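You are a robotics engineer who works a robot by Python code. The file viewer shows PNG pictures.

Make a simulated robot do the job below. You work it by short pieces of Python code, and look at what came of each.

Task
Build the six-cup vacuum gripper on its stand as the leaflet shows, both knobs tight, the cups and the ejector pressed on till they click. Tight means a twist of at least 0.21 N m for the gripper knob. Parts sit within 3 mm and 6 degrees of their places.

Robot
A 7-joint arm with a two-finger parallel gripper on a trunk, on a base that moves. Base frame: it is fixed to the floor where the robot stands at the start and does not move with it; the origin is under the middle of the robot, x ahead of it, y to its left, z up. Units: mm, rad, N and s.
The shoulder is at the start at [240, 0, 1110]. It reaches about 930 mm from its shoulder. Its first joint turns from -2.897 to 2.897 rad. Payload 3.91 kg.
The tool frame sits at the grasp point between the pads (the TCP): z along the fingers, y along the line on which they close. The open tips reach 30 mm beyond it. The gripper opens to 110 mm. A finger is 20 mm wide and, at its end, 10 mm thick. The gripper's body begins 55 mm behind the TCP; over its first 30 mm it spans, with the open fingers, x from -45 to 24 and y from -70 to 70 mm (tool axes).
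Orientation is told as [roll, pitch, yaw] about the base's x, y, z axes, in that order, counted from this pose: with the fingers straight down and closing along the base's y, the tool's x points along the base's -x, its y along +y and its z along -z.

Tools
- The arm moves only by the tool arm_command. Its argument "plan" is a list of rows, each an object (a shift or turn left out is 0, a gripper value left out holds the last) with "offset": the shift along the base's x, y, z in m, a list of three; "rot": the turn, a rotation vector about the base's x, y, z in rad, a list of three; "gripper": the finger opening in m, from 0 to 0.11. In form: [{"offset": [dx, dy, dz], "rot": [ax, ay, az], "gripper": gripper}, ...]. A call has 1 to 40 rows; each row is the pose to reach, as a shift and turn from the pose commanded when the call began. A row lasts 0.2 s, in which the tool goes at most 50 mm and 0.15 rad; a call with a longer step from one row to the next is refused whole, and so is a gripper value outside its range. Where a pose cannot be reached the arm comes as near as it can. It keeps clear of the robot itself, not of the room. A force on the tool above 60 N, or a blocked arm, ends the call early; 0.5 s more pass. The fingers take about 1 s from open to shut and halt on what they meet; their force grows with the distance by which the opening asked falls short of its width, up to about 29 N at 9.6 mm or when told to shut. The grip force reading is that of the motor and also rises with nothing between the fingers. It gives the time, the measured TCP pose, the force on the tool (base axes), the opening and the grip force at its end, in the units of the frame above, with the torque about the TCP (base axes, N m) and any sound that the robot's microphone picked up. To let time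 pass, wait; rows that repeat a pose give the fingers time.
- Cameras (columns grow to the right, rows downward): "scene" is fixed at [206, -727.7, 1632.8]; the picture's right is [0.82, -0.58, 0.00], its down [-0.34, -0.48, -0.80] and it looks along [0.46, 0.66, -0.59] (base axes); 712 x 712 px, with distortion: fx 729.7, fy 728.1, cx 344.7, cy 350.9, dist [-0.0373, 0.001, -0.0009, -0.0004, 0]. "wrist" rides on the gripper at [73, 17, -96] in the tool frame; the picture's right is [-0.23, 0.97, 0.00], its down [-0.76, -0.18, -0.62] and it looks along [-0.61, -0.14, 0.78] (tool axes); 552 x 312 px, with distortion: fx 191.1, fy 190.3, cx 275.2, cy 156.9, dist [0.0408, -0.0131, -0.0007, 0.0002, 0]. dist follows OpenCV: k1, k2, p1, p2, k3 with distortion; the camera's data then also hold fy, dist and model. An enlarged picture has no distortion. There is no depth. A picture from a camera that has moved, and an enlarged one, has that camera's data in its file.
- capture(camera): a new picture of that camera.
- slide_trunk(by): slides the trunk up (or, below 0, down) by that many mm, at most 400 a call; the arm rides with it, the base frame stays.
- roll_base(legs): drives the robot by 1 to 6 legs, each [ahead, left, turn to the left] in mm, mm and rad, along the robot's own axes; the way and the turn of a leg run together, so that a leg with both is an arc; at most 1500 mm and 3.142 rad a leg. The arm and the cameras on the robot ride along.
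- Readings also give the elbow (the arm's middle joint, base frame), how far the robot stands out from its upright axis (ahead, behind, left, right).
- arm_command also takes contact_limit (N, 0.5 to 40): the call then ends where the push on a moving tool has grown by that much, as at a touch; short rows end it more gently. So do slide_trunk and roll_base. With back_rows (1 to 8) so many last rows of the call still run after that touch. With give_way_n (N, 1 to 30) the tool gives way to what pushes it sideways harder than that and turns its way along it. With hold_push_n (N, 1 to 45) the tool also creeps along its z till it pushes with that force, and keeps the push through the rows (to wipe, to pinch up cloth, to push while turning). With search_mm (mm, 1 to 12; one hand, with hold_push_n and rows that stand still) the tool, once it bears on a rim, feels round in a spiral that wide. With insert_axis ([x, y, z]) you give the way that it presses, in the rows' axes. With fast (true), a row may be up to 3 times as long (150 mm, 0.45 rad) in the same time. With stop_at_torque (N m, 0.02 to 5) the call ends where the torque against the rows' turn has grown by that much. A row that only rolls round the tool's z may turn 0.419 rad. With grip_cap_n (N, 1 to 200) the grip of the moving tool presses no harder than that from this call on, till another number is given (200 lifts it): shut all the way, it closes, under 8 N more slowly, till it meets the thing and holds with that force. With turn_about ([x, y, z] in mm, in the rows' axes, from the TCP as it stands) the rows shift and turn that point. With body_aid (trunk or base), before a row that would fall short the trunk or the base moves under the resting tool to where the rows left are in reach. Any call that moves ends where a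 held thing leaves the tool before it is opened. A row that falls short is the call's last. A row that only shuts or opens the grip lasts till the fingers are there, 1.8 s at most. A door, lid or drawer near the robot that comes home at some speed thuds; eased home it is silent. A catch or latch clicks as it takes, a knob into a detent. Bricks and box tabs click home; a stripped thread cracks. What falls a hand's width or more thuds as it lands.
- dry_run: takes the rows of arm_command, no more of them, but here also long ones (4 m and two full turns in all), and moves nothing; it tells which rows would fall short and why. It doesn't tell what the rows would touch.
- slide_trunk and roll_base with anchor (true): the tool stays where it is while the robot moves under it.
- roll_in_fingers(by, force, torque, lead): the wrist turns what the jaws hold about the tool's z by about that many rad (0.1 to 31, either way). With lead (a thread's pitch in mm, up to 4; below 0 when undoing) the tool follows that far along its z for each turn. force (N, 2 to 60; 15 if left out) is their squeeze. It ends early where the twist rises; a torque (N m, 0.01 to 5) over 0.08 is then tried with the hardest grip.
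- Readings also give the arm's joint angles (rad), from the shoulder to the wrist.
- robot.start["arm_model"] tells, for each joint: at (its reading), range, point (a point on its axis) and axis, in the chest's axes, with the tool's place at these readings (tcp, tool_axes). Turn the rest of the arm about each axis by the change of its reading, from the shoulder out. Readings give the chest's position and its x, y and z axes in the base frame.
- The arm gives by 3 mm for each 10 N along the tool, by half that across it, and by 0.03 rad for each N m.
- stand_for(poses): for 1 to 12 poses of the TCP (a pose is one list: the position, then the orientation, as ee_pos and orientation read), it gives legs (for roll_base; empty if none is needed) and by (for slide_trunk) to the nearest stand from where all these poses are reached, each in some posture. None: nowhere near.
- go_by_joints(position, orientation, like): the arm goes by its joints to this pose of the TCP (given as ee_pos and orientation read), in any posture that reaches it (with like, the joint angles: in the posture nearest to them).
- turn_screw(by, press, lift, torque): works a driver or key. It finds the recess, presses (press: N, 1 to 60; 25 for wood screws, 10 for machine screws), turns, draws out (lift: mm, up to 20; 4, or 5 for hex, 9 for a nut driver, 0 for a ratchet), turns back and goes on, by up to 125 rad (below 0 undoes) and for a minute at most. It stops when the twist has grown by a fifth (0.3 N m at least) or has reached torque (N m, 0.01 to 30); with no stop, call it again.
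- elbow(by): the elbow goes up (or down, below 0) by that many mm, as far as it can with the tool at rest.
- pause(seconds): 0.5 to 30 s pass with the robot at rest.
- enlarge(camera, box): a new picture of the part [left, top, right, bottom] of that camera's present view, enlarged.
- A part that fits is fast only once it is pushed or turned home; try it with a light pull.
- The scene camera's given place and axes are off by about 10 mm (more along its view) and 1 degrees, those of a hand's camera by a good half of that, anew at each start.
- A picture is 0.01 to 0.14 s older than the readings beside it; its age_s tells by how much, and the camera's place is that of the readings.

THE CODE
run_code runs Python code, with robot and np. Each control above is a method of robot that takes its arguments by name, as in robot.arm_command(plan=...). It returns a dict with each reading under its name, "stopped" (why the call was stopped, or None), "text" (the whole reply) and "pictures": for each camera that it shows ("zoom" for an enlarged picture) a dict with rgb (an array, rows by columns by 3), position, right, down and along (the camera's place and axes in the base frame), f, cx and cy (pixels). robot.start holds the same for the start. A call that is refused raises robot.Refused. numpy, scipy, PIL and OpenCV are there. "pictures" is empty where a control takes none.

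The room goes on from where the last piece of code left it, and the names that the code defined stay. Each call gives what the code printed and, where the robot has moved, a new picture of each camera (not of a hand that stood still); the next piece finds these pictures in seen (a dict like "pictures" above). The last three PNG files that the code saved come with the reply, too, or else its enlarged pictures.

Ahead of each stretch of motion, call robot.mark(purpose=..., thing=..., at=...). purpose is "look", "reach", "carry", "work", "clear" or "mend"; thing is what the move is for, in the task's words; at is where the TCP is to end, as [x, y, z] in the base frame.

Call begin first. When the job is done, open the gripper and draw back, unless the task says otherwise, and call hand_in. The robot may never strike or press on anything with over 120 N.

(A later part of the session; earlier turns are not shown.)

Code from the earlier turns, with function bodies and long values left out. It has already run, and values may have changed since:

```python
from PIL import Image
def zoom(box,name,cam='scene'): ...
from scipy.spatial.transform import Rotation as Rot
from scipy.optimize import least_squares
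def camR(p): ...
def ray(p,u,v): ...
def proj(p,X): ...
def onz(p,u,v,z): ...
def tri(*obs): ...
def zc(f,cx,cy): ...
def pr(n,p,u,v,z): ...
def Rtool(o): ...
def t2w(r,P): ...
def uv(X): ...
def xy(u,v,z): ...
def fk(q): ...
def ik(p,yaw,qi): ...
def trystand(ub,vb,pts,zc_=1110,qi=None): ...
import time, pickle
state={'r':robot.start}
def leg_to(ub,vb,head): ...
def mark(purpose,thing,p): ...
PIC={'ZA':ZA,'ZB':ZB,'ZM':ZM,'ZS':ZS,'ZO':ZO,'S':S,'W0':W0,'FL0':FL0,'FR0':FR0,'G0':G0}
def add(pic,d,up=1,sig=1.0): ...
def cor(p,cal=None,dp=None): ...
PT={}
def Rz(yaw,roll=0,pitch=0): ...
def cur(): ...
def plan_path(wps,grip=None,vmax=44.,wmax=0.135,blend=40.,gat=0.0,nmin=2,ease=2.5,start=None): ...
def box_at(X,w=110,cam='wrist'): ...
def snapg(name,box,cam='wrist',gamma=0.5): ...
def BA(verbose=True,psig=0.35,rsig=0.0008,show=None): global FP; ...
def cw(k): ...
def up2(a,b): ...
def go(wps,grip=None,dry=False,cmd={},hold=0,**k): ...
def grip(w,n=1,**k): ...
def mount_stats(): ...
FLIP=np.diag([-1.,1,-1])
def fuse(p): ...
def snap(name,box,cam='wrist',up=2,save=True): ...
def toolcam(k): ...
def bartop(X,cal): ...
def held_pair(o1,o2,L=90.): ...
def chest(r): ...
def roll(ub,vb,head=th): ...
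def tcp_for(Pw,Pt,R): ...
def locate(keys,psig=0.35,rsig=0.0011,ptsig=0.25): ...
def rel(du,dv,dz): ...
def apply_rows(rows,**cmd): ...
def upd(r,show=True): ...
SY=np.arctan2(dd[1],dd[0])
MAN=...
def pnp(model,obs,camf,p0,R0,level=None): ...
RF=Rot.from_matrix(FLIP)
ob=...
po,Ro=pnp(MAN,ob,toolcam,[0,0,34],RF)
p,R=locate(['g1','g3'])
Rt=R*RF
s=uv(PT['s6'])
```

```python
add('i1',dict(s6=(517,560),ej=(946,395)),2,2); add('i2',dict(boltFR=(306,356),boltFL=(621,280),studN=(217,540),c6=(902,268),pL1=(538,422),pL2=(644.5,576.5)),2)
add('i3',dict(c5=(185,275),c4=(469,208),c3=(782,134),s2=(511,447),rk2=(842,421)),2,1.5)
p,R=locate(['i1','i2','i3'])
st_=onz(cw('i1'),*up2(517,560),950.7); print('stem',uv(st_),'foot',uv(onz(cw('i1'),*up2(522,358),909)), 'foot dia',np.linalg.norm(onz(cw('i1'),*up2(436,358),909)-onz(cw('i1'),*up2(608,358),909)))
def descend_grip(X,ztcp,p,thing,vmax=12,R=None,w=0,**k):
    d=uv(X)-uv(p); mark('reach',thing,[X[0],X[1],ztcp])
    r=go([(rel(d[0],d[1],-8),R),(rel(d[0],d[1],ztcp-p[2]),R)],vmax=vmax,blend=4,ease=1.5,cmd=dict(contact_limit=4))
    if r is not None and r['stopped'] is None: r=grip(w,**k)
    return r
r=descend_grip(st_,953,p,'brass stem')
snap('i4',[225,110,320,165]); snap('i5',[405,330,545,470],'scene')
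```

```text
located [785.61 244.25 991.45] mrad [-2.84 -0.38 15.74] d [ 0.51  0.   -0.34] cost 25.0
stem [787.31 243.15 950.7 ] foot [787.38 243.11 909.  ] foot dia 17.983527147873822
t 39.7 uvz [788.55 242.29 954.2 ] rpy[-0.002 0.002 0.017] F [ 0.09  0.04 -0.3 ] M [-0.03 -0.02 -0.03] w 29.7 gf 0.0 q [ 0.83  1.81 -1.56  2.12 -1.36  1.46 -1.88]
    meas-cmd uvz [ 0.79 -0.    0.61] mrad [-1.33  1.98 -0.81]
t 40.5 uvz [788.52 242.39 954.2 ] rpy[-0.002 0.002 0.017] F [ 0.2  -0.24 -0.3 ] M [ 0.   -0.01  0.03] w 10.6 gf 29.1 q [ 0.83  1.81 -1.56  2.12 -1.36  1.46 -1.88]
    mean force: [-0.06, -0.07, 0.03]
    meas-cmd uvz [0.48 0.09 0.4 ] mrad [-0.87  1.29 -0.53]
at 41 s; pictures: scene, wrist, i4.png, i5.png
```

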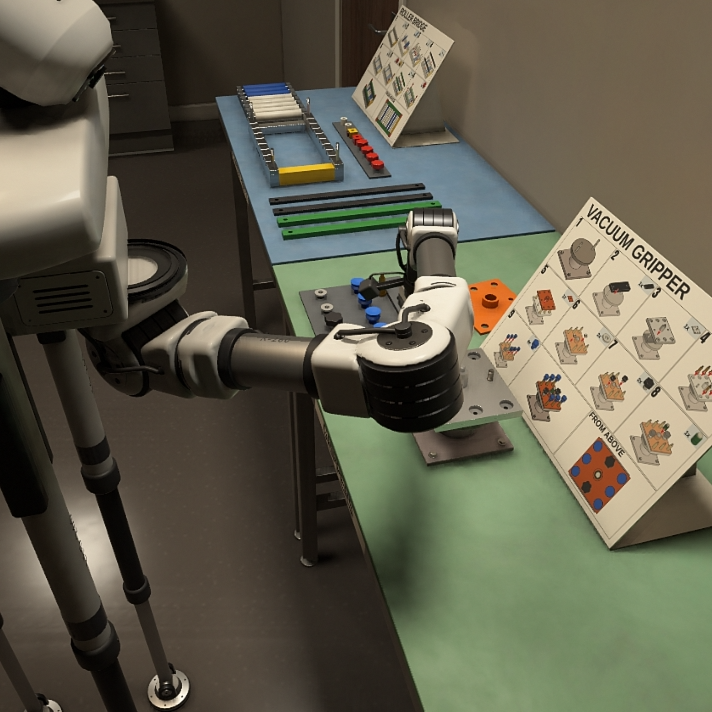

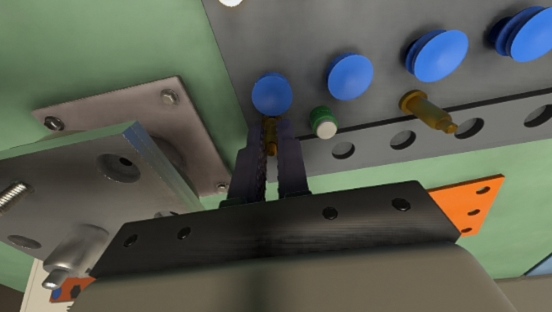

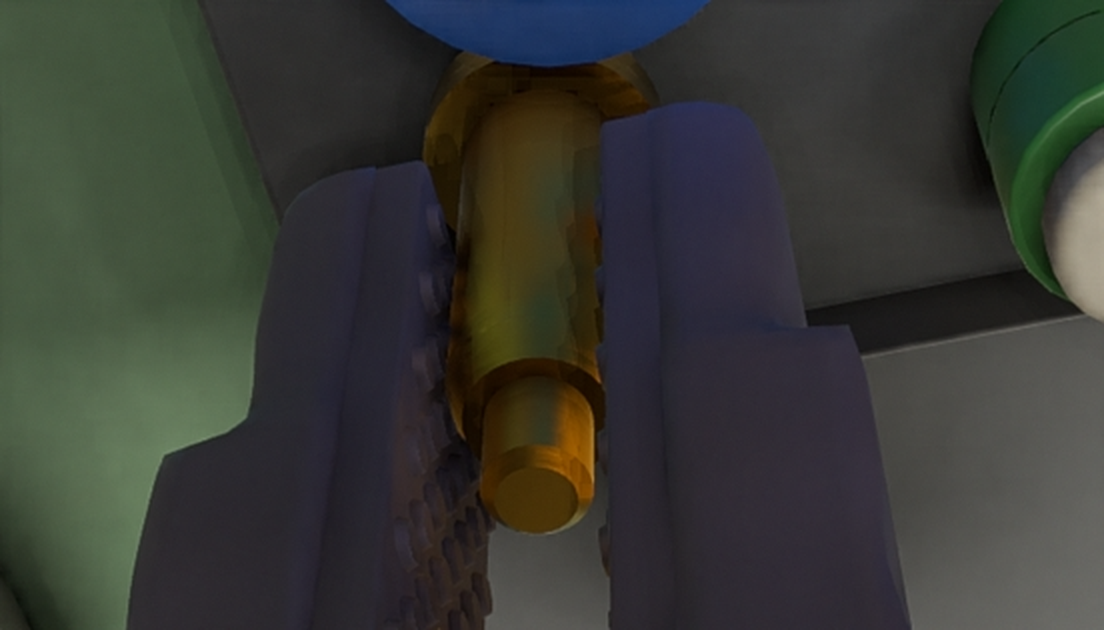

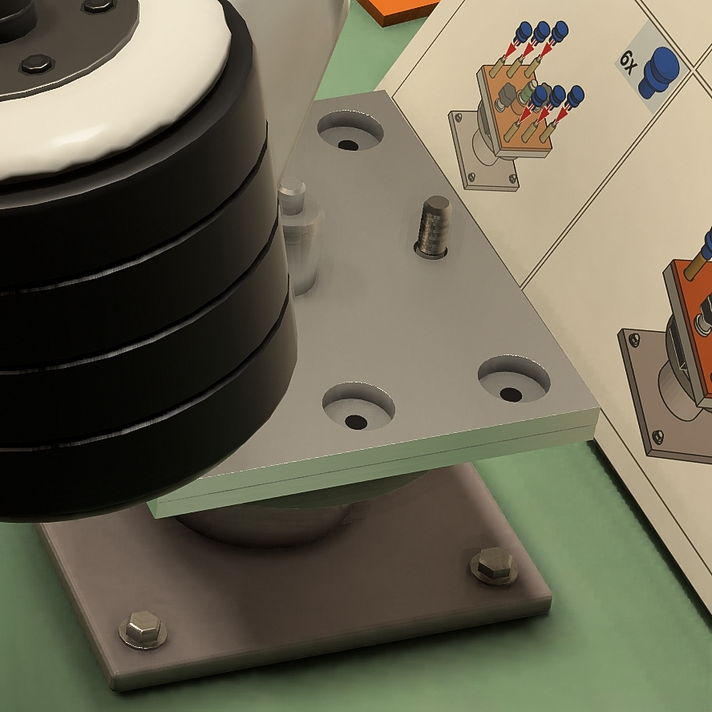

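```python
add('h1',dict(pL1=(769,168.5),pL2=(772,373),pL3=(773,516),pR1=(248.5,294.5),pR2=(335.5,460.5),ptip=(542,509),studN=(487,268),rk6=(955,312),s6=(1030,220)),2)
add('h2',dict(pR1=(198.5,450),pR2=(356,422),pR3=(511,394),studF=(439,202),boltFR=(143,622),boltBR=(496,559)))
add('i5',dict(pL3=(348,145),ptip=(292,187)))
t0=time.time(); BA(False,psig=0.35,rsig=0.0011,show=['pL1','pL2','pL3','pR1','pR2','ptip','studN','studF','s1','s2','s3','s4','s6','ej','c6','c5']); print(time.time()-t0)
def fit_rigid2(model,names):
    A=np.array([model['m'+n[1:]] for n in names],float); B=np.array([uv(PT[n]) for n in names])
    a=A-A.mean(0); b=B-B.mean(0); y=np.arctan2((a[:,0]*b[:,1]-a[:,1]*b[:,0]).sum(),(a[:,:2]*b[:,:2]).sum()); R=Rot.from_euler('z',y)
    c=B.mean(0)-R.apply(A.mean(0)); print('fit',c,y,'res',np.abs(R.apply(A)+c-B).max(0)); return c,y
MC,MY=fit_rigid2(MAN,['pL1','pL2','pL3','pR1','pR2','ptip'])
def man(P): return xy(*(MC+Rot.from_euler('z',MY).apply(P)))
print('in hand',onz(toolcam('i4'),*up2(536,499),PIC['i4']['rd']['ee_pos'][2]-950.7))
```

```text
cost 52.5 wrist [ 1.73 -1.22 -7.42] [-0.18  0.43 -0.14] sd [0.2  0.3  0.62] [0.06 0.04 0.05] FP [ 9.6   0.98 29.7 ]
scene [ 5.6  -0.52 -1.43] [-0.76 -0.33 -0.7 ] sd [1.43 1.62 1.3 ]
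W0 rms 0.64 [('trFL', [1.0, 1.8])]
g1 rms 0.90 [('boltFL', [0.1, 2.5])]
c5 [755.82 299.53 929.64] [0.43 0.38 0.65]
c6 [756.83 249.5  929.31] [0.4  0.36 0.64]
ej [790.09 283.6  929.84] [0.42 0.34 0.65]
pL1 [756.52 173.62 977.93] [0.44 0.44 0.88]
pL2 [801.23 174.7  978.12] [0.61 0.53 0.96]
pL3 [845.54 175.4  978.18] [0.78 0.59 0.94]
pR1 [759.11  61.11 978.04] [0.47 0.45 0.75]
pR2 [803.67  62.28 977.96] [0.52 0.46 0.78]
ptip [ 802.84  118.41 1014.22] [0.54 0.44 0.78]
s1 [792.56 481.66 950.97] [0.49 0.44 0.6 ]
s2 [791.09 352.79 951.84] [0.79 0.8  1.  ]
s3 [700.93 314.15 950.99] [0.46 0.49 0.69]
s4 [672.04 270.24 951.25] [0.45 0.49 0.7 ]
s6 [786.58 243.2  951.29] [0.39 0.32 0.64]
studF [847.31 119.29 999.97] [0.38 0.4  0.68]
studN [ 757.3   117.69 1000.2 ] [0.34 0.33 0.65]
8.339088916778564
fit [802.45 118.43 983.82] 0.022997194050068805 res [0.39 0.31 1.11]
in hand [-0.04 -0.37  2.9 ]
at 41 s; pictures: none, as the robot has not moved
```

```python
def dark_dot(k,X,rad=3.0):
    """centre of the black port near predicted world point X in picture k"""
    c=cw(k); q=proj(c,X)[0]; img=PIC[k]['rgb'].astype(float).mean(2); rp=rad*c['f']/np.linalg.norm(X-c['position'])*1.0
    H,W=img.shape
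    if not(rp<q[0]<W-rp and rp<q[1]<H-rp): return None
    from scipy import ndimage as ni
    yy,xx=np.mgrid[:H,:W]; m=np.hypot(xx-q[0],yy-q[1])<2.3*rp
    lo=np.percentile(img[m],3); hi=np.median(img[m])
    if hi-lo<15: return None
    lab,n=ni.label((img<(lo+hi)/2)&m); l=lab[int(round(q[1])),int(round(q[0]))]
    if l==0: return None
    b=lab==l
    if (ni.binary_dilation(b,iterations=1)&~m).any(): return None
    return xx[b].mean(),yy[b].mean()
for n in ('L1','L2','L3','R1','R2','R3'): PT['q'+n]=man(MAN['m'+n])
PT['qtip']=man((0,0,31))
def carry_stem(n,zhi,yaw=0.018):
    tg=PT['q'+n].copy(); tg[2]=1038; a=state['cmd'][0].copy(); a[2]=zhi; b=tg.copy(); b[2]=zhi
    mark('carry','brass stem',tg-[0,0,10])
    return go([(a,None),(b,Rz(yaw)),(tg,Rz(yaw))],blend=[40,18],vmax=40)
r=carry_stem('R3',1085)
snap('j1',[222,80,322,137]); snap('j2',[200,0,450,141]); snap('j3',[455,345,545,435],'scene')
```

```text
t 43.4 uvz [ 848.67   62.77 1037.4 ] rpy[-0.002 0.002 0.017] F [ 0.1   0.57 -1.  ] M [0.01 0.01 0.02] w 10.6 gf 29.1 q [ 1.14  1.79 -1.38  1.87 -1.3   1.68 -2.39]
    meas-cmd uvz [ 0.45 -0.7  -0.6 ] mrad [-2.03  1.96 -1.24]
at 43 s; pictures: scene, wrist, j1.png, j2.png, j3.png
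```

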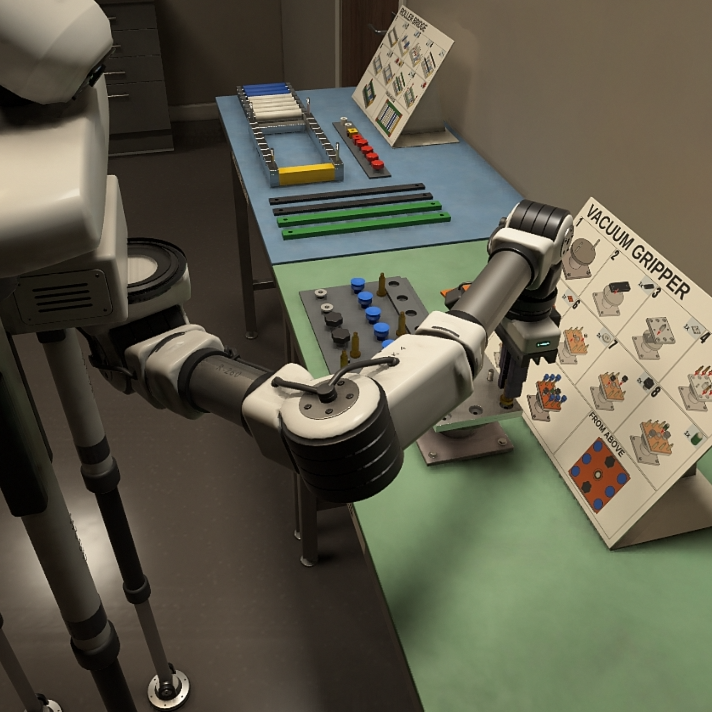

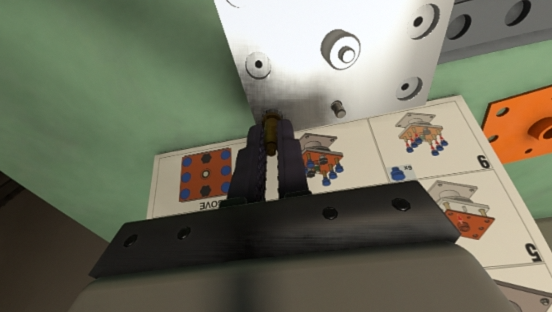

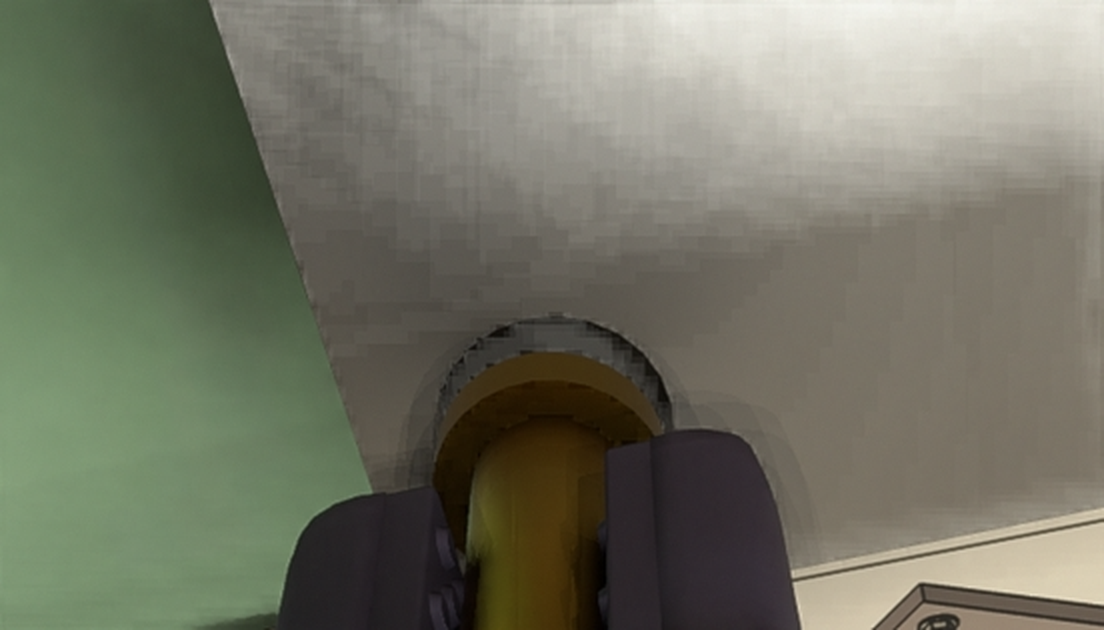

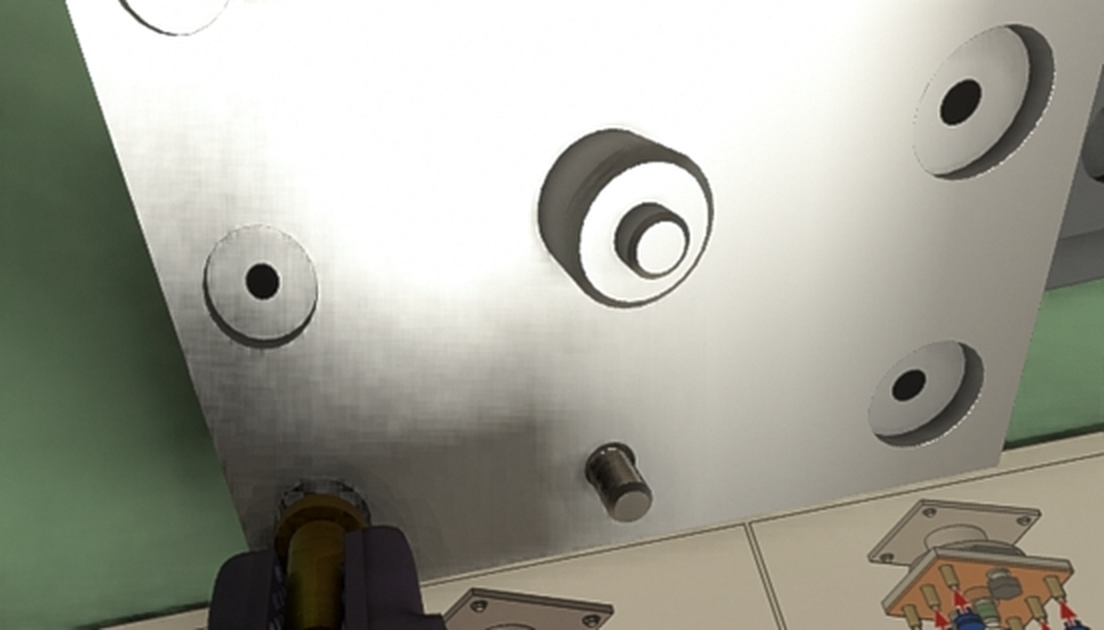

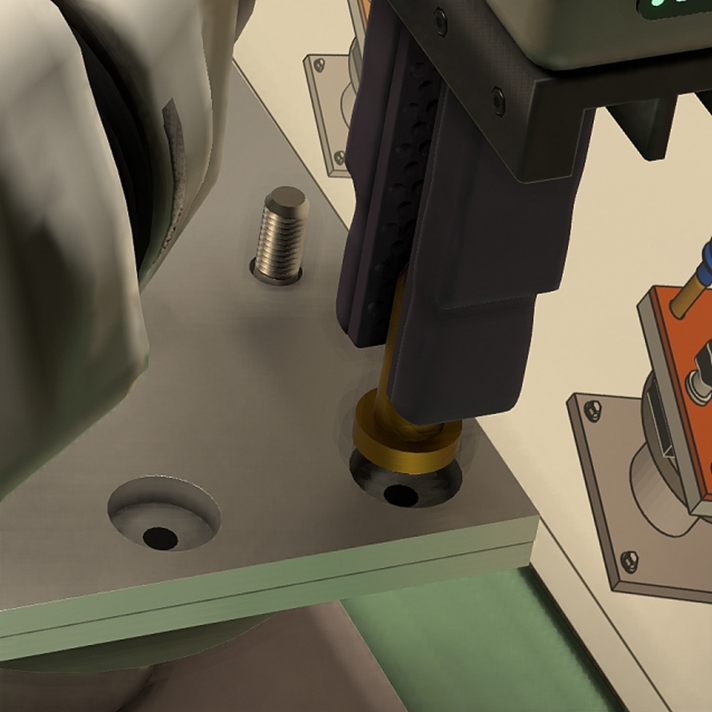

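```python
from PIL import ImageDraw
def circ(c,r,n=72):
    t=np.linspace(0,2*np.pi,n+1); return np.array(c)+np.c_[r*np.cos(t),r*np.sin(t),0*t]
def overlay(k,items,name=None,gamma=0.7,up=2):
    im=Image.fromarray((255*(PIC[k]['rgb']/255.)**gamma).astype(np.uint8)); up=up if PIC[k]['cam']=='wrist' else 1
    im=im.resize((im.width*up,im.height*up),Image.LANCZOS); d=ImageDraw.Draw(im)
    for fr,P,col in items:
        q=(proj(cw(k) if fr=='w' else toolcam(k),P)+.5)*up-.5
        for a in q: d.ellipse([a[0]-1,a[1]-1,a[0]+1,a[1]+1],fill=col)
    im.save((name or k)+'_o.png')
def fitcirc(cam,pts,z,r=None,up=True):
    P=np.array([onz(cam,*(up2(*q) if up else q),z)[:2] for q in pts])
    f=(lambda x:np.linalg.norm(P-x[:2],axis=1)-(x[2] if r is None else r))
    c0=P.mean(0)
    if r is not None:
        dv=c0-np.array(cam['position'][:2]); c0=c0+dv/np.linalg.norm(dv)*r*0.5
    s=least_squares(f,np.r_[c0,r or 5.]); return s.x,np.abs(s.fun).max()
add('j2',dict(pR2=(262.5,281),pL2=(960.5,102),pL3=(908.5,385),ptip=(660.5,247.5),studF=(630,503)),2)
p,R=locate(['j2'])
print('pocket R2 rim',fitcirc(cw('j2'),[(204,285),(318,288),(261,224),(263,348)],984))
print('pocket R3 rim',uv([*fitcirc(cw('j1'),[(553,316),(674,420),(434,440),(470,355),(640,350)],984,10)[0][:2],0]),uv(PT['qR3']))
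zf=PIC['i4']['rd']['ee_pos'][2]-904.4; print('zf',zf)
print('foot bottom',fitcirc(toolcam('j1'),[(549,352),(470,381),(630,381),(438,440),(662,425)],zf,9))
print('foot top',fitcirc(toolcam('j1'),[(548,380),(470,406),(625,409),(435,480)],zf-5,9))
overlay('j1',[('w',circ(PT['qR3']+[0,0,6],10),'red'),('t',circ([0.5,0,zf],9),'lime'),('t',circ([0.5,0,zf-5],9),'cyan')])
```

```text
located [ 848.23   63.58 1037.68] mrad [-1.11  2.55 16.78] d [-0.23  0.08  0.18] cost 3.9
pocket R2 rim (array([ 771.46, -233.54,    9.56]), np.float64(0.05544007410541241))
pocket R3 rim [848.86  63.45   0.  ] [848.22  63.46 977.82]
zf 49.19691955648932
foot bottom (array([-0.28, -0.26,  9.  ]), np.float64(0.11077701716803112))
foot top (array([-0.22, -0.39,  9.  ]), np.float64(0.1780876376550662))
at 43 s; pictures: j1_o.png
```

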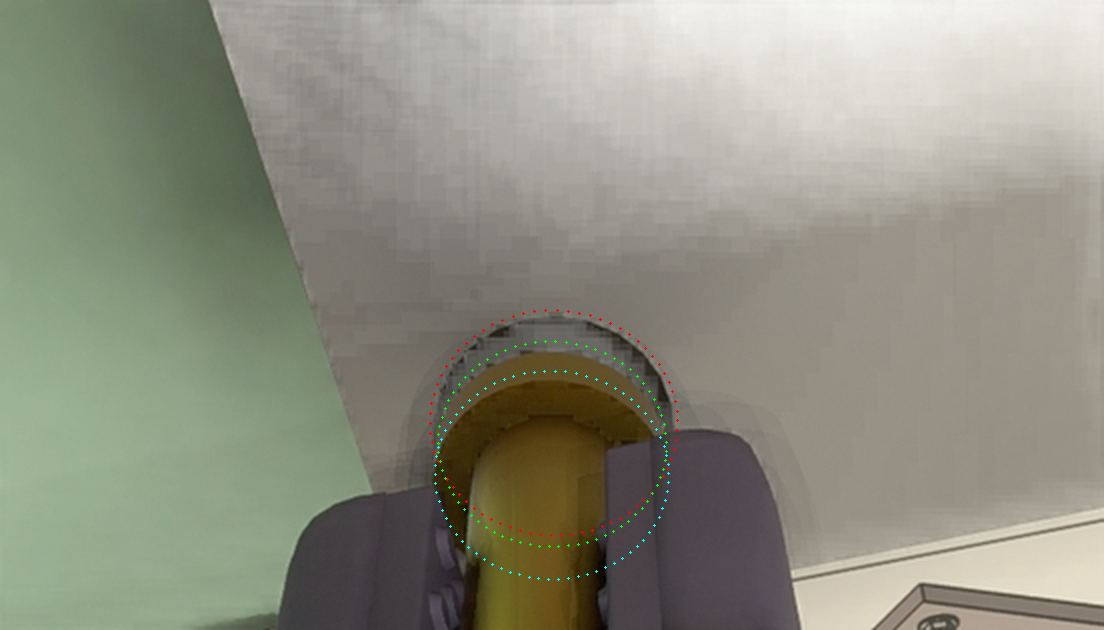

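```python
r=go([(rel(0,0.25,-1.5),None),(rel(0,0.25,-12),None)],vmax=3,blend=0.5,ease=1,cmd=dict(contact_limit=3))
snap('j4',[222,80,322,137]); snap('j5',[455,345,545,435],'scene')
```

```text
t 44.9 uvz [ 848.57   63.59 1031.3 ] rpy[-0.002 0.000 0.017] F [0.06 0.67 1.6 ] M [-0.   -0.02 -0.01] w 10.6 gf 29.1 q [ 1.14  1.78 -1.39  1.88 -1.31  1.68 -2.39]
    stopped in row 5: the force on the tool changed by as much as was asked; the commanded pose now lies on the row's line, as far along as the tool got
    cmd on line; meas-cmd [0.19 0.12 0.  ]
at 45 s; pictures: scene, wrist, j4.png, j5.png
```

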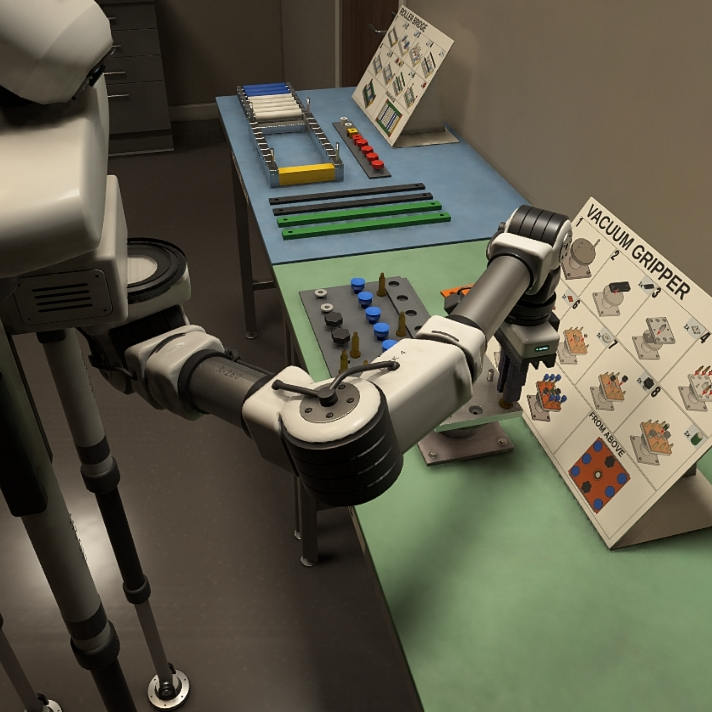

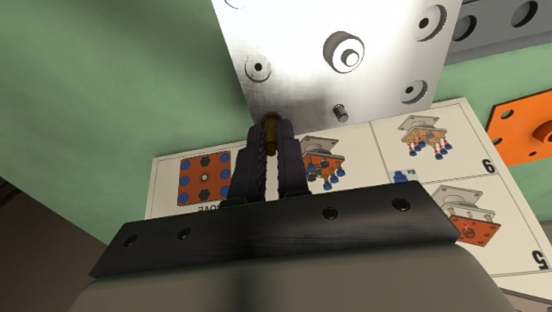

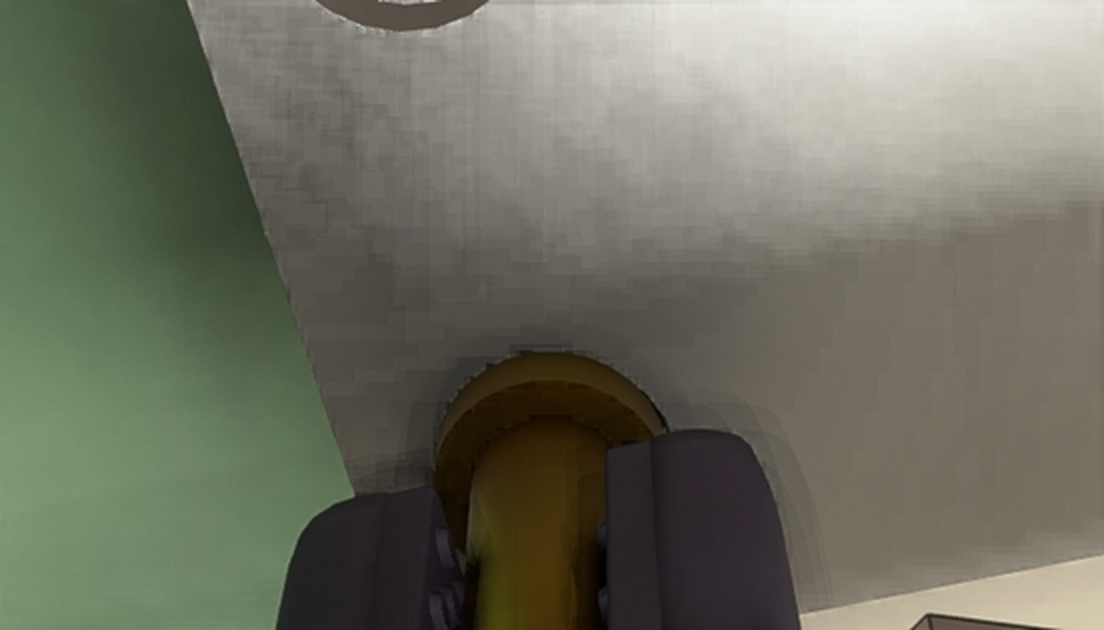

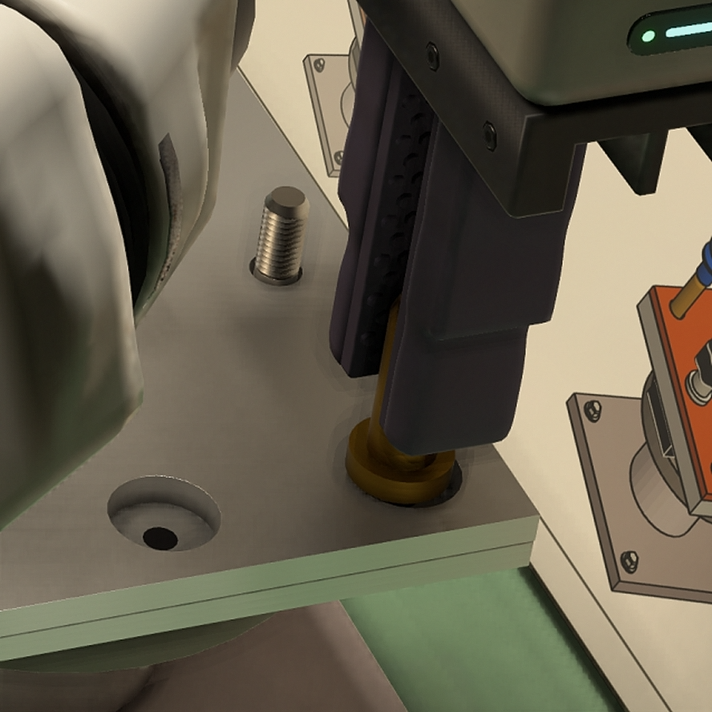

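```python
def crop(k,box,scale,name,gamma=0.6):
    im=Image.fromarray((255*(PIC[k]['rgb']/255.)**gamma).astype(np.uint8)).crop(box); im=im.resize((im.width*scale,im.height*scale),Image.BICUBIC); im.save(name+'.png')
crop('j5',(330,400,480,520),6,'cr1'); crop('j3',(330,400,480,520),6,'cr2')
```

```text
at 45 s; pictures: cr1.png, cr2.png
```

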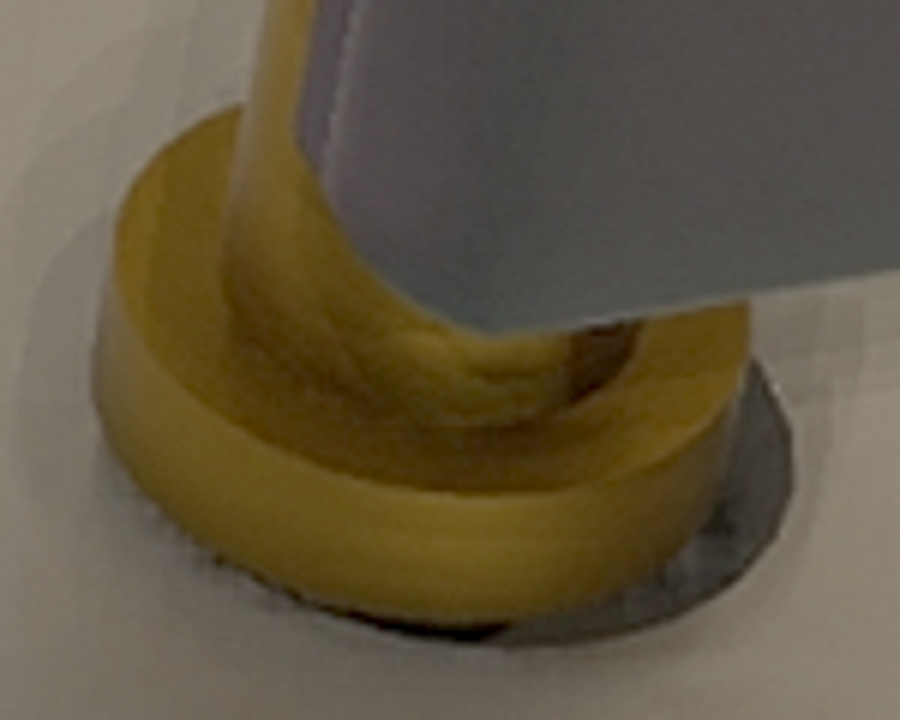

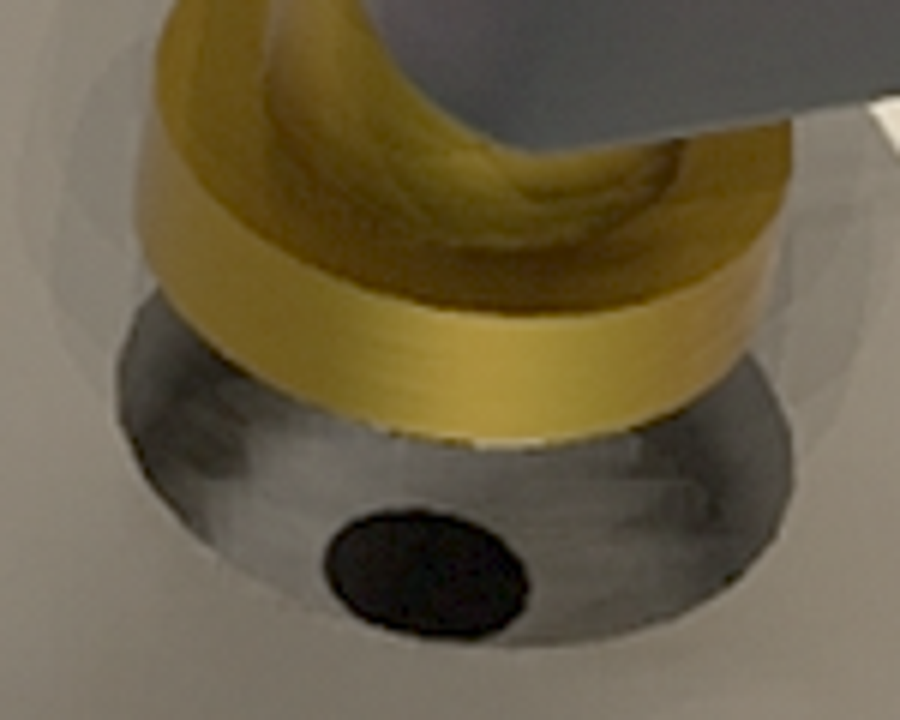

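```python
cc=lambda pts,box,s:[((a+.5)/s-.5+box[0],(b+.5)/s-.5+box[1]) for a,b in pts]
f1=fitcirc(cw('j5'),cc([(92,375),(130,480),(220,555),(340,607),(470,624),(600,598),(700,520)],(330,400),6),983.8,9,up=False)
f2=fitcirc(cw('j3'),cc([(118,390),(145,305),(160,495),(225,560),(520,647),(680,612),(770,540),(795,465),(760,370)],(330,400),6),983.8,None,up=False)
print(f1,f2,uv([*(f1[0][:2]-f2[0][:2]),0]))
f3=fitcirc(cw('j3'),cc([(137,210),(180,315),(270,385),(390,432),(520,446),(640,425),(740,355)],(330,400),6),983.8+6,9,up=False); print(uv([*(f3[0][:2]-f2[0][:2]),0]))
```

```text
(array([ 812.25, -248.1 ,    9.  ]), np.float64(0.15963698644783442)) (array([ 812.98, -249.27,    9.51]), np.float64(0.07914059461949563)) [-1.1   0.83  0.  ]
[-0.39  1.41  0.  ]
at 45 s; pictures: none, as the robot has not moved
```

```python
snap('j6',[200,0,450,141],save=False)
def auto_dots(k,names=('L1','L2','L3','R1','R2','R3')):
    d={}
    for n in names:
        q=dark_dot(k,PT['q'+n])
        if q is not None: d['q'+n]=q
    add(k,d,1,0.7); print('dots',{a:np.round(b,1).tolist() for a,b in d.items()})
auto_dots('j6'); p,R=locate(['j6'])
ft=fitcirc(cw('j4'),[(549,352),(470,381),(630,381),(438,440),(662,425)],983.8,9)[0]; print(uv([ft[0],ft[1],0])-uv(PT['qR3']))
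overlay('j4',[('w',circ(PT['qR3']+[0,0,6],9.5),'red')])
```

```text
dots {'qL2': [492.2, 54.0], 'qL3': [463.3, 199.4], 'qR2': [129.9, 146.4]}
located [ 847.83   63.71 1030.79] mrad [-1.66  0.78 16.78] d [ 0.07 -0.11  0.08] cost 0.3
[  -1.13    0.16 -977.82]
at 45 s; pictures: j4_o.png
```

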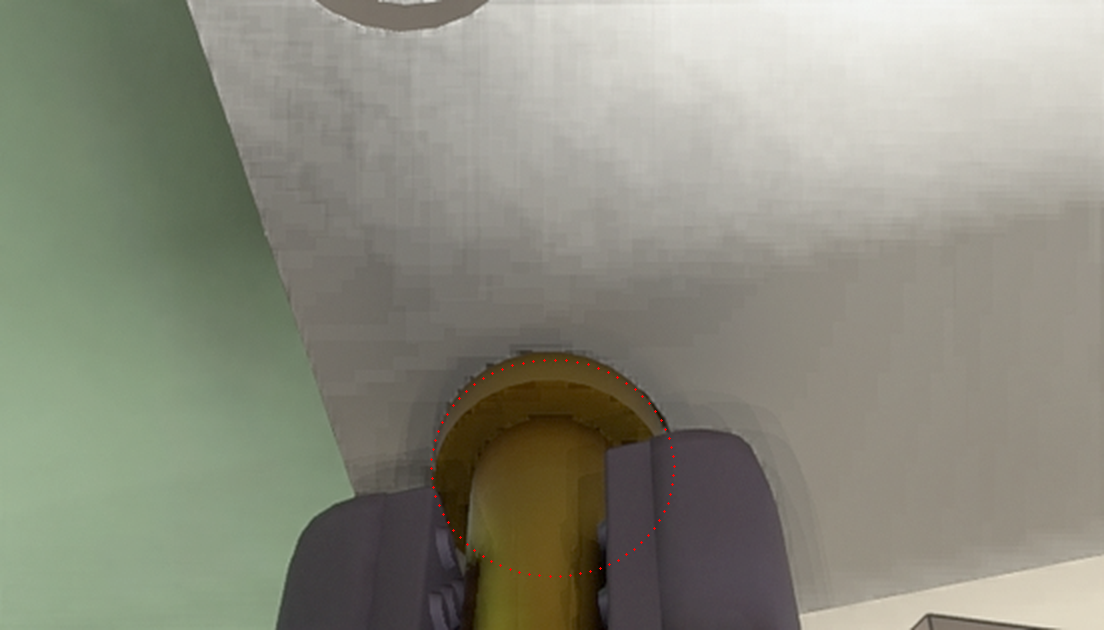

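```python
mark('carry','brass stem',rel(1.2,-0.35,-6))
rows=[{'offset':list(map(float,xy(*d)/1000))} for d in [(0.6,-0.15,0.8),(1.3,-0.35,0.8),(1.3,-0.35,-1),(1.3,-0.35,-3.5),(1.3,-0.35,-6),(1.3,-0.35,-7.5)]]
r=apply_rows(rows,contact_limit=3)
snap('j7',[222,80,322,137]); snap('j8',[455,345,545,435],'scene')
```

```text
t 46.9 uvz [ 849.73   62.54 1025.7 ] rpy[-0.002 0.000 0.017] F [ 0.13  0.48 -0.1 ] M [ 0.02 -0.   -0.03] w 10.6 gf 29.5 q [ 1.14  1.77 -1.4   1.88 -1.32  1.67 -2.39]
    stopped in row 6: the force on the tool changed by as much as was asked; the commanded pose now lies on the row's line, as far along as the tool got
    cmd on line; meas-cmd [ 0.05 -0.58  0.  ]
at 47 s; pictures: scene, wrist, j7.png, j8.png
```

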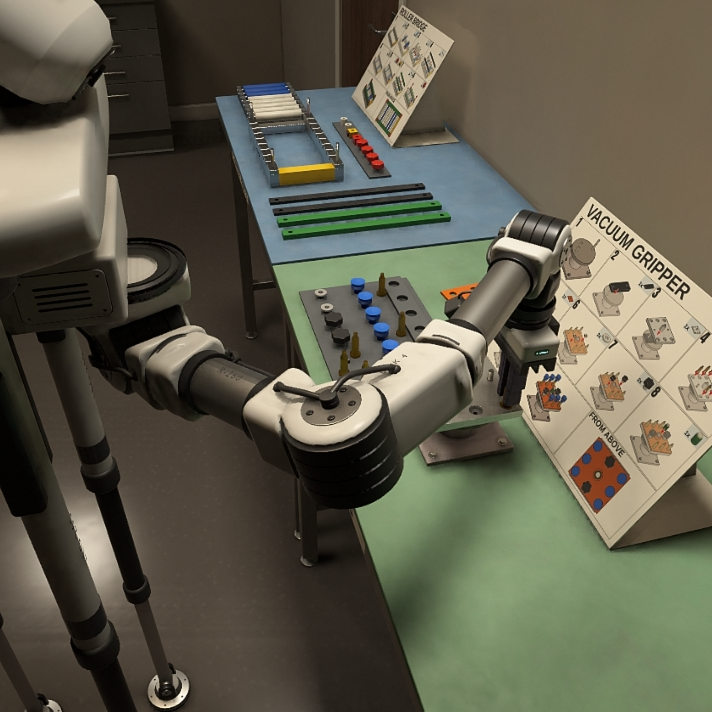

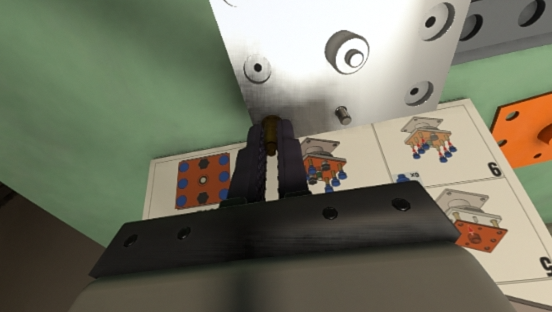

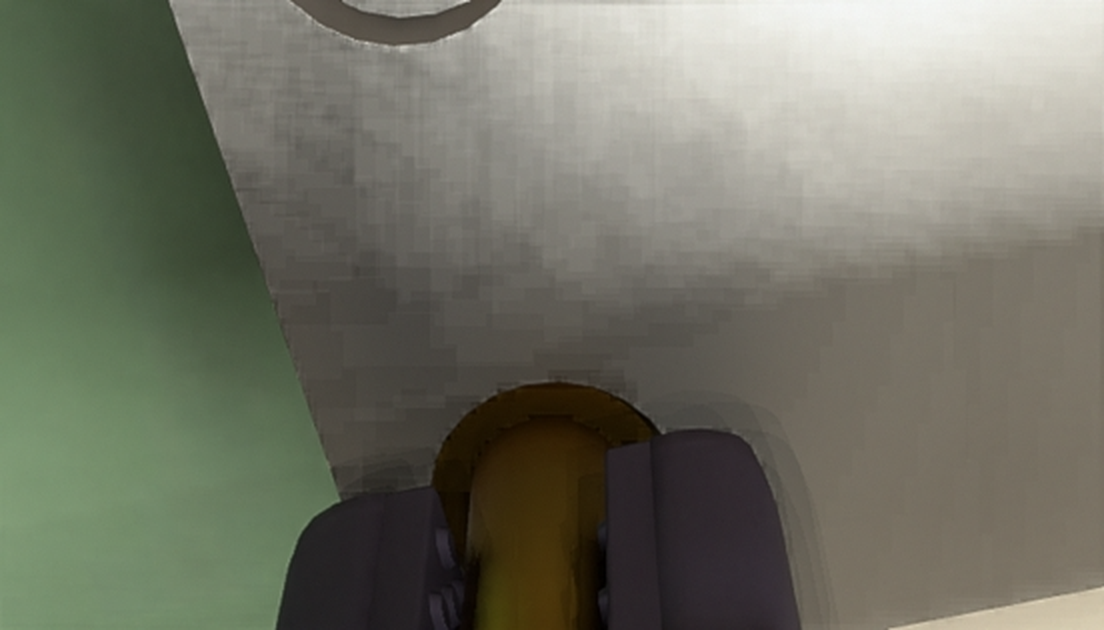

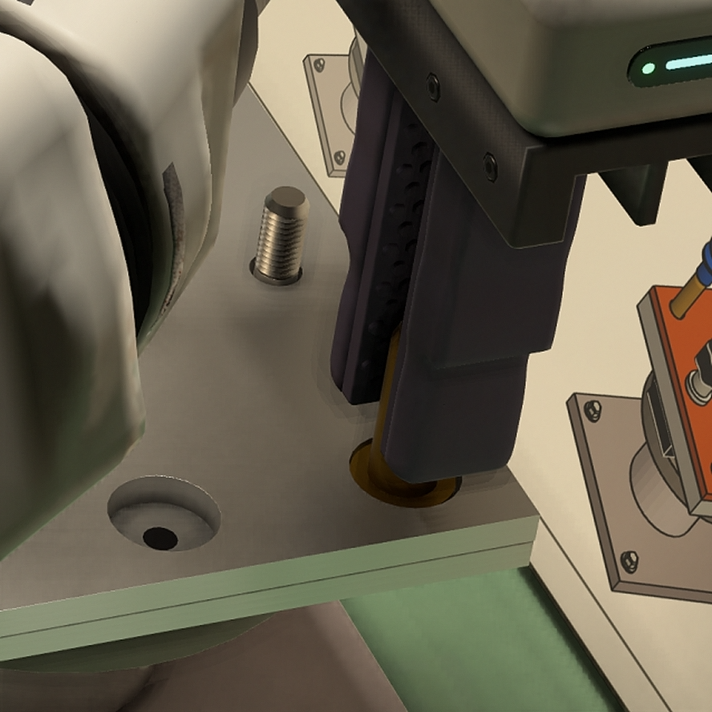

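```python
PT['s5']=onz(cw('ZB'),241,333,951.3); print(uv(PT['s5']))
def to_stem(n,yaw=0.018,zhi=1066):
    mark('clear','brass stem',rel(0,0,38))
    r=grip(28)
    s=PT[n]; a=state['cmd'][0].copy(); a[2]=zhi; b=s.copy(); b[2]=zhi-4; c=s.copy(); c[2]=990
    mark('reach','brass stem',[s[0],s[1],953])
    return go([(a,None),(b,Rz(yaw)),(c,Rz(yaw))],blend=[8,35],vmax=42)
r=to_stem('s5')
snap('k1',[222,85,322,142]); snap('k2',[200,20,470,172])
```

```text
[697.97 237.97 951.3 ]
t 47.7 uvz [ 849.73   62.54 1025.7 ] rpy[-0.002 0.000 0.017] F [0.2  1.15 0.1 ] M [ 0.   -0.01 -0.01] w 28.4 gf 0.0 q [ 1.14  1.77 -1.4   1.88 -1.32  1.67 -2.39]
    mean force: [-0.2, -0.08, 0.12]
    meas-cmd uvz [ 0.05 -0.58  0.  ] mrad [-1.29 -0.72 -0.81]
t 50.3 uvz [696.92 237.26 988.6 ] rpy[-0.002 0.002 0.017] F [ 0.54  0.53 -0.6 ] M [0.   0.04 0.01] w 28.4 gf 0.1 q [ 0.95  1.87 -1.4   2.38 -1.24  1.47 -1.71]
    meas-cmd uvz [-1.05 -0.7  -1.4 ] mrad [-2.03  1.96 -1.24]
at 50 s; pictures: scene, wrist, k1.png, k2.png
```

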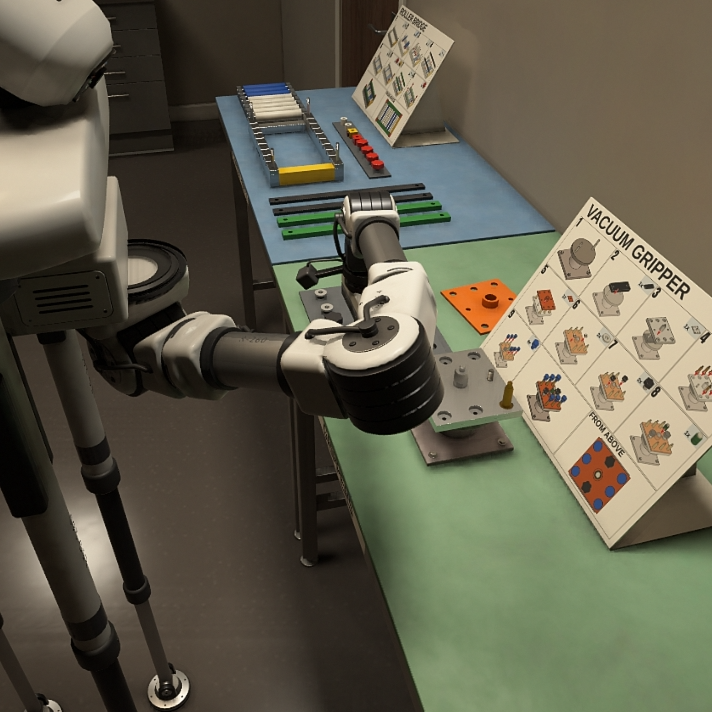

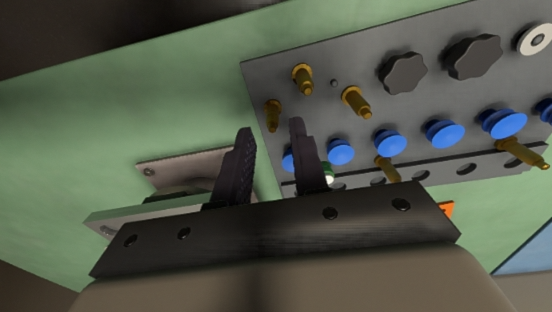

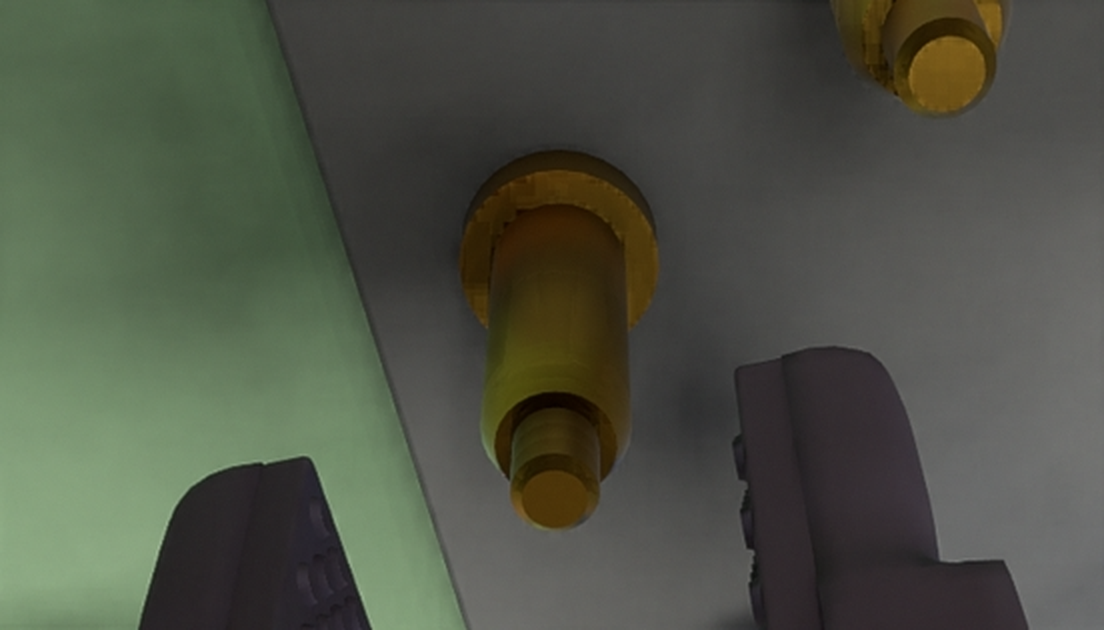

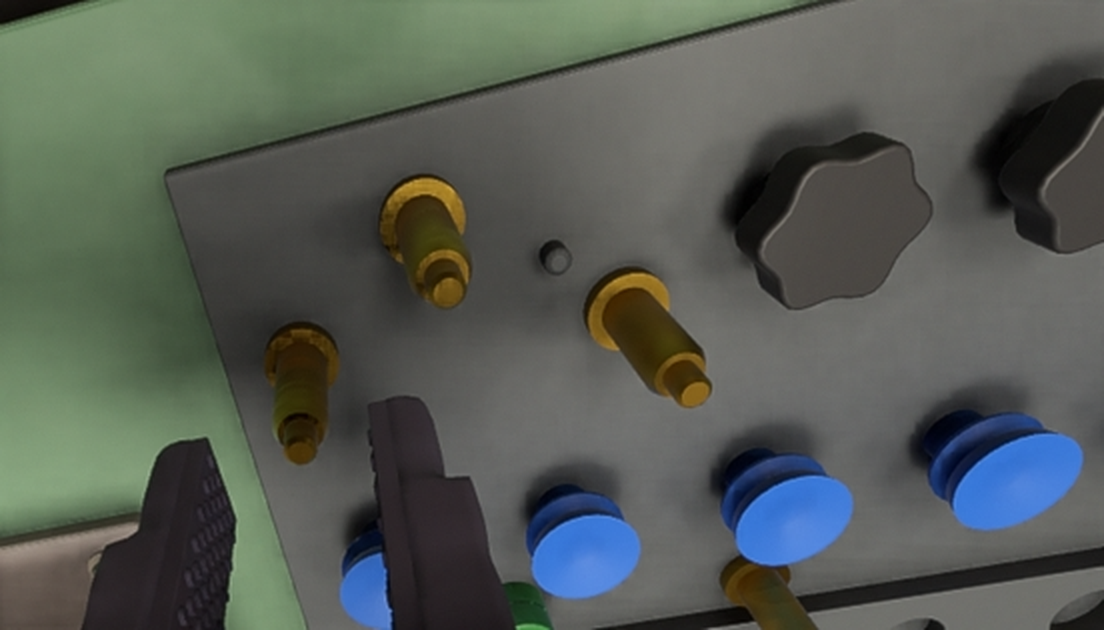

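```python
add('k1',dict(s5=(556,499),s4=(947,75)),2,2); add('k2',dict(s3=(695,393),c5=(585,557),c4=(795,521),trFR=(166,178)),2,1.2)
p,R=locate(['k1','k2'])
st_=onz(cw('k1'),*up2(556,499),951.3); print('stem',uv(st_))
r=descend_grip(st_,953,p,'brass stem')
snap('k3',[225,110,320,165]); ZF=PIC['k3']['rd']['ee_pos'][2]-906.4; print('zf',ZF,'cmd',state['cmd'][0][2])
def carry_stem(n,zhi,yaw=0.018,x=0.0):
    tg=PT['q'+n]+xy(x,0,0); tg[2]=983.8+ZF+3.5; a=state['cmd'][0].copy(); a[2]=zhi; b=tg.copy(); b[2]=zhi
    mark('carry','brass stem',tg-[0,0,9.5])
    return go([(a,None),(b,Rz(yaw)),(tg,Rz(yaw))],blend=[40,18],vmax=40)
if r['stopped'] is None and 9<r['grip_width']<13:
    r=carry_stem('R2',1085)
    snap('k4',[222,80,322,137]); snap('k5',[200,0,470,152],save=False); auto_dots('k5',('L1','L2','L3','R1')); p,R=locate(['k5'])
    snap('k6',[430,350,520,440],'scene')
```

```text
located [696.1  238.22 988.57] mrad [-1.78  3.38 15.51] d [-0.31  0.58 -0.1 ] cost 5.4
stem [698.08 237.95 951.3 ]
t 52.2 uvz [700.78 237.27 953.9 ] rpy[-0.002 0.002 0.017] F [-0.36  0.93 -0.2 ] M [ 0.01  0.03 -0.02] w 28.4 gf 0.1 q [ 0.93  1.84 -1.5   2.4  -1.34  1.42 -1.7 ]
    meas-cmd uvz [ 1.2  -0.19 -0.04] mrad [-1.32  1.28 -0.81]
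t 53.0 uvz [700.69 237.23 953.8 ] rpy[-0.002 0.002 0.017] F [ 0.89 -0.08  0.  ] M [-0.02  0.02  0.  ] w 10.6 gf 28.9 q [ 0.93  1.84 -1.5   2.4  -1.34  1.42 -1.7 ]
    mean force: [-0.12, -0.06, 0.03]
    meas-cmd uvz [ 0.69 -0.16 -0.12] mrad [-0.86  0.83 -0.53]
zf 46.95250594941149 cmd 953.9239016509746
t 55.8 uvz [ 803.19   64.35 1033.4 ] rpy[0.000 -0.002 0.017] F [-0.3  -0.87 -0.3 ] M [ 0.03  0.   -0.02] w 10.6 gf 29.6 q [ 1.23  1.75 -1.33  2.03 -1.3   1.7  -2.32]
    meas-cmd uvz [-0.55  1.91 -0.85] mrad [ 0.03 -2.   -1.24]
dots {'qL1': [448.7, 49.9], 'qL2': [423.5, 183.0], 'qL3': [406.0, 276.7], 'qR1': [117.9, 134.4]}
located [ 803.19   63.58 1033.76] mrad [-0.63 -0.83 16.28] d [ 0.09 -0.26 -0.37] cost 1.5
at 56 s; pictures: scene, wrist, k3.png, k4.png, k6.png
```

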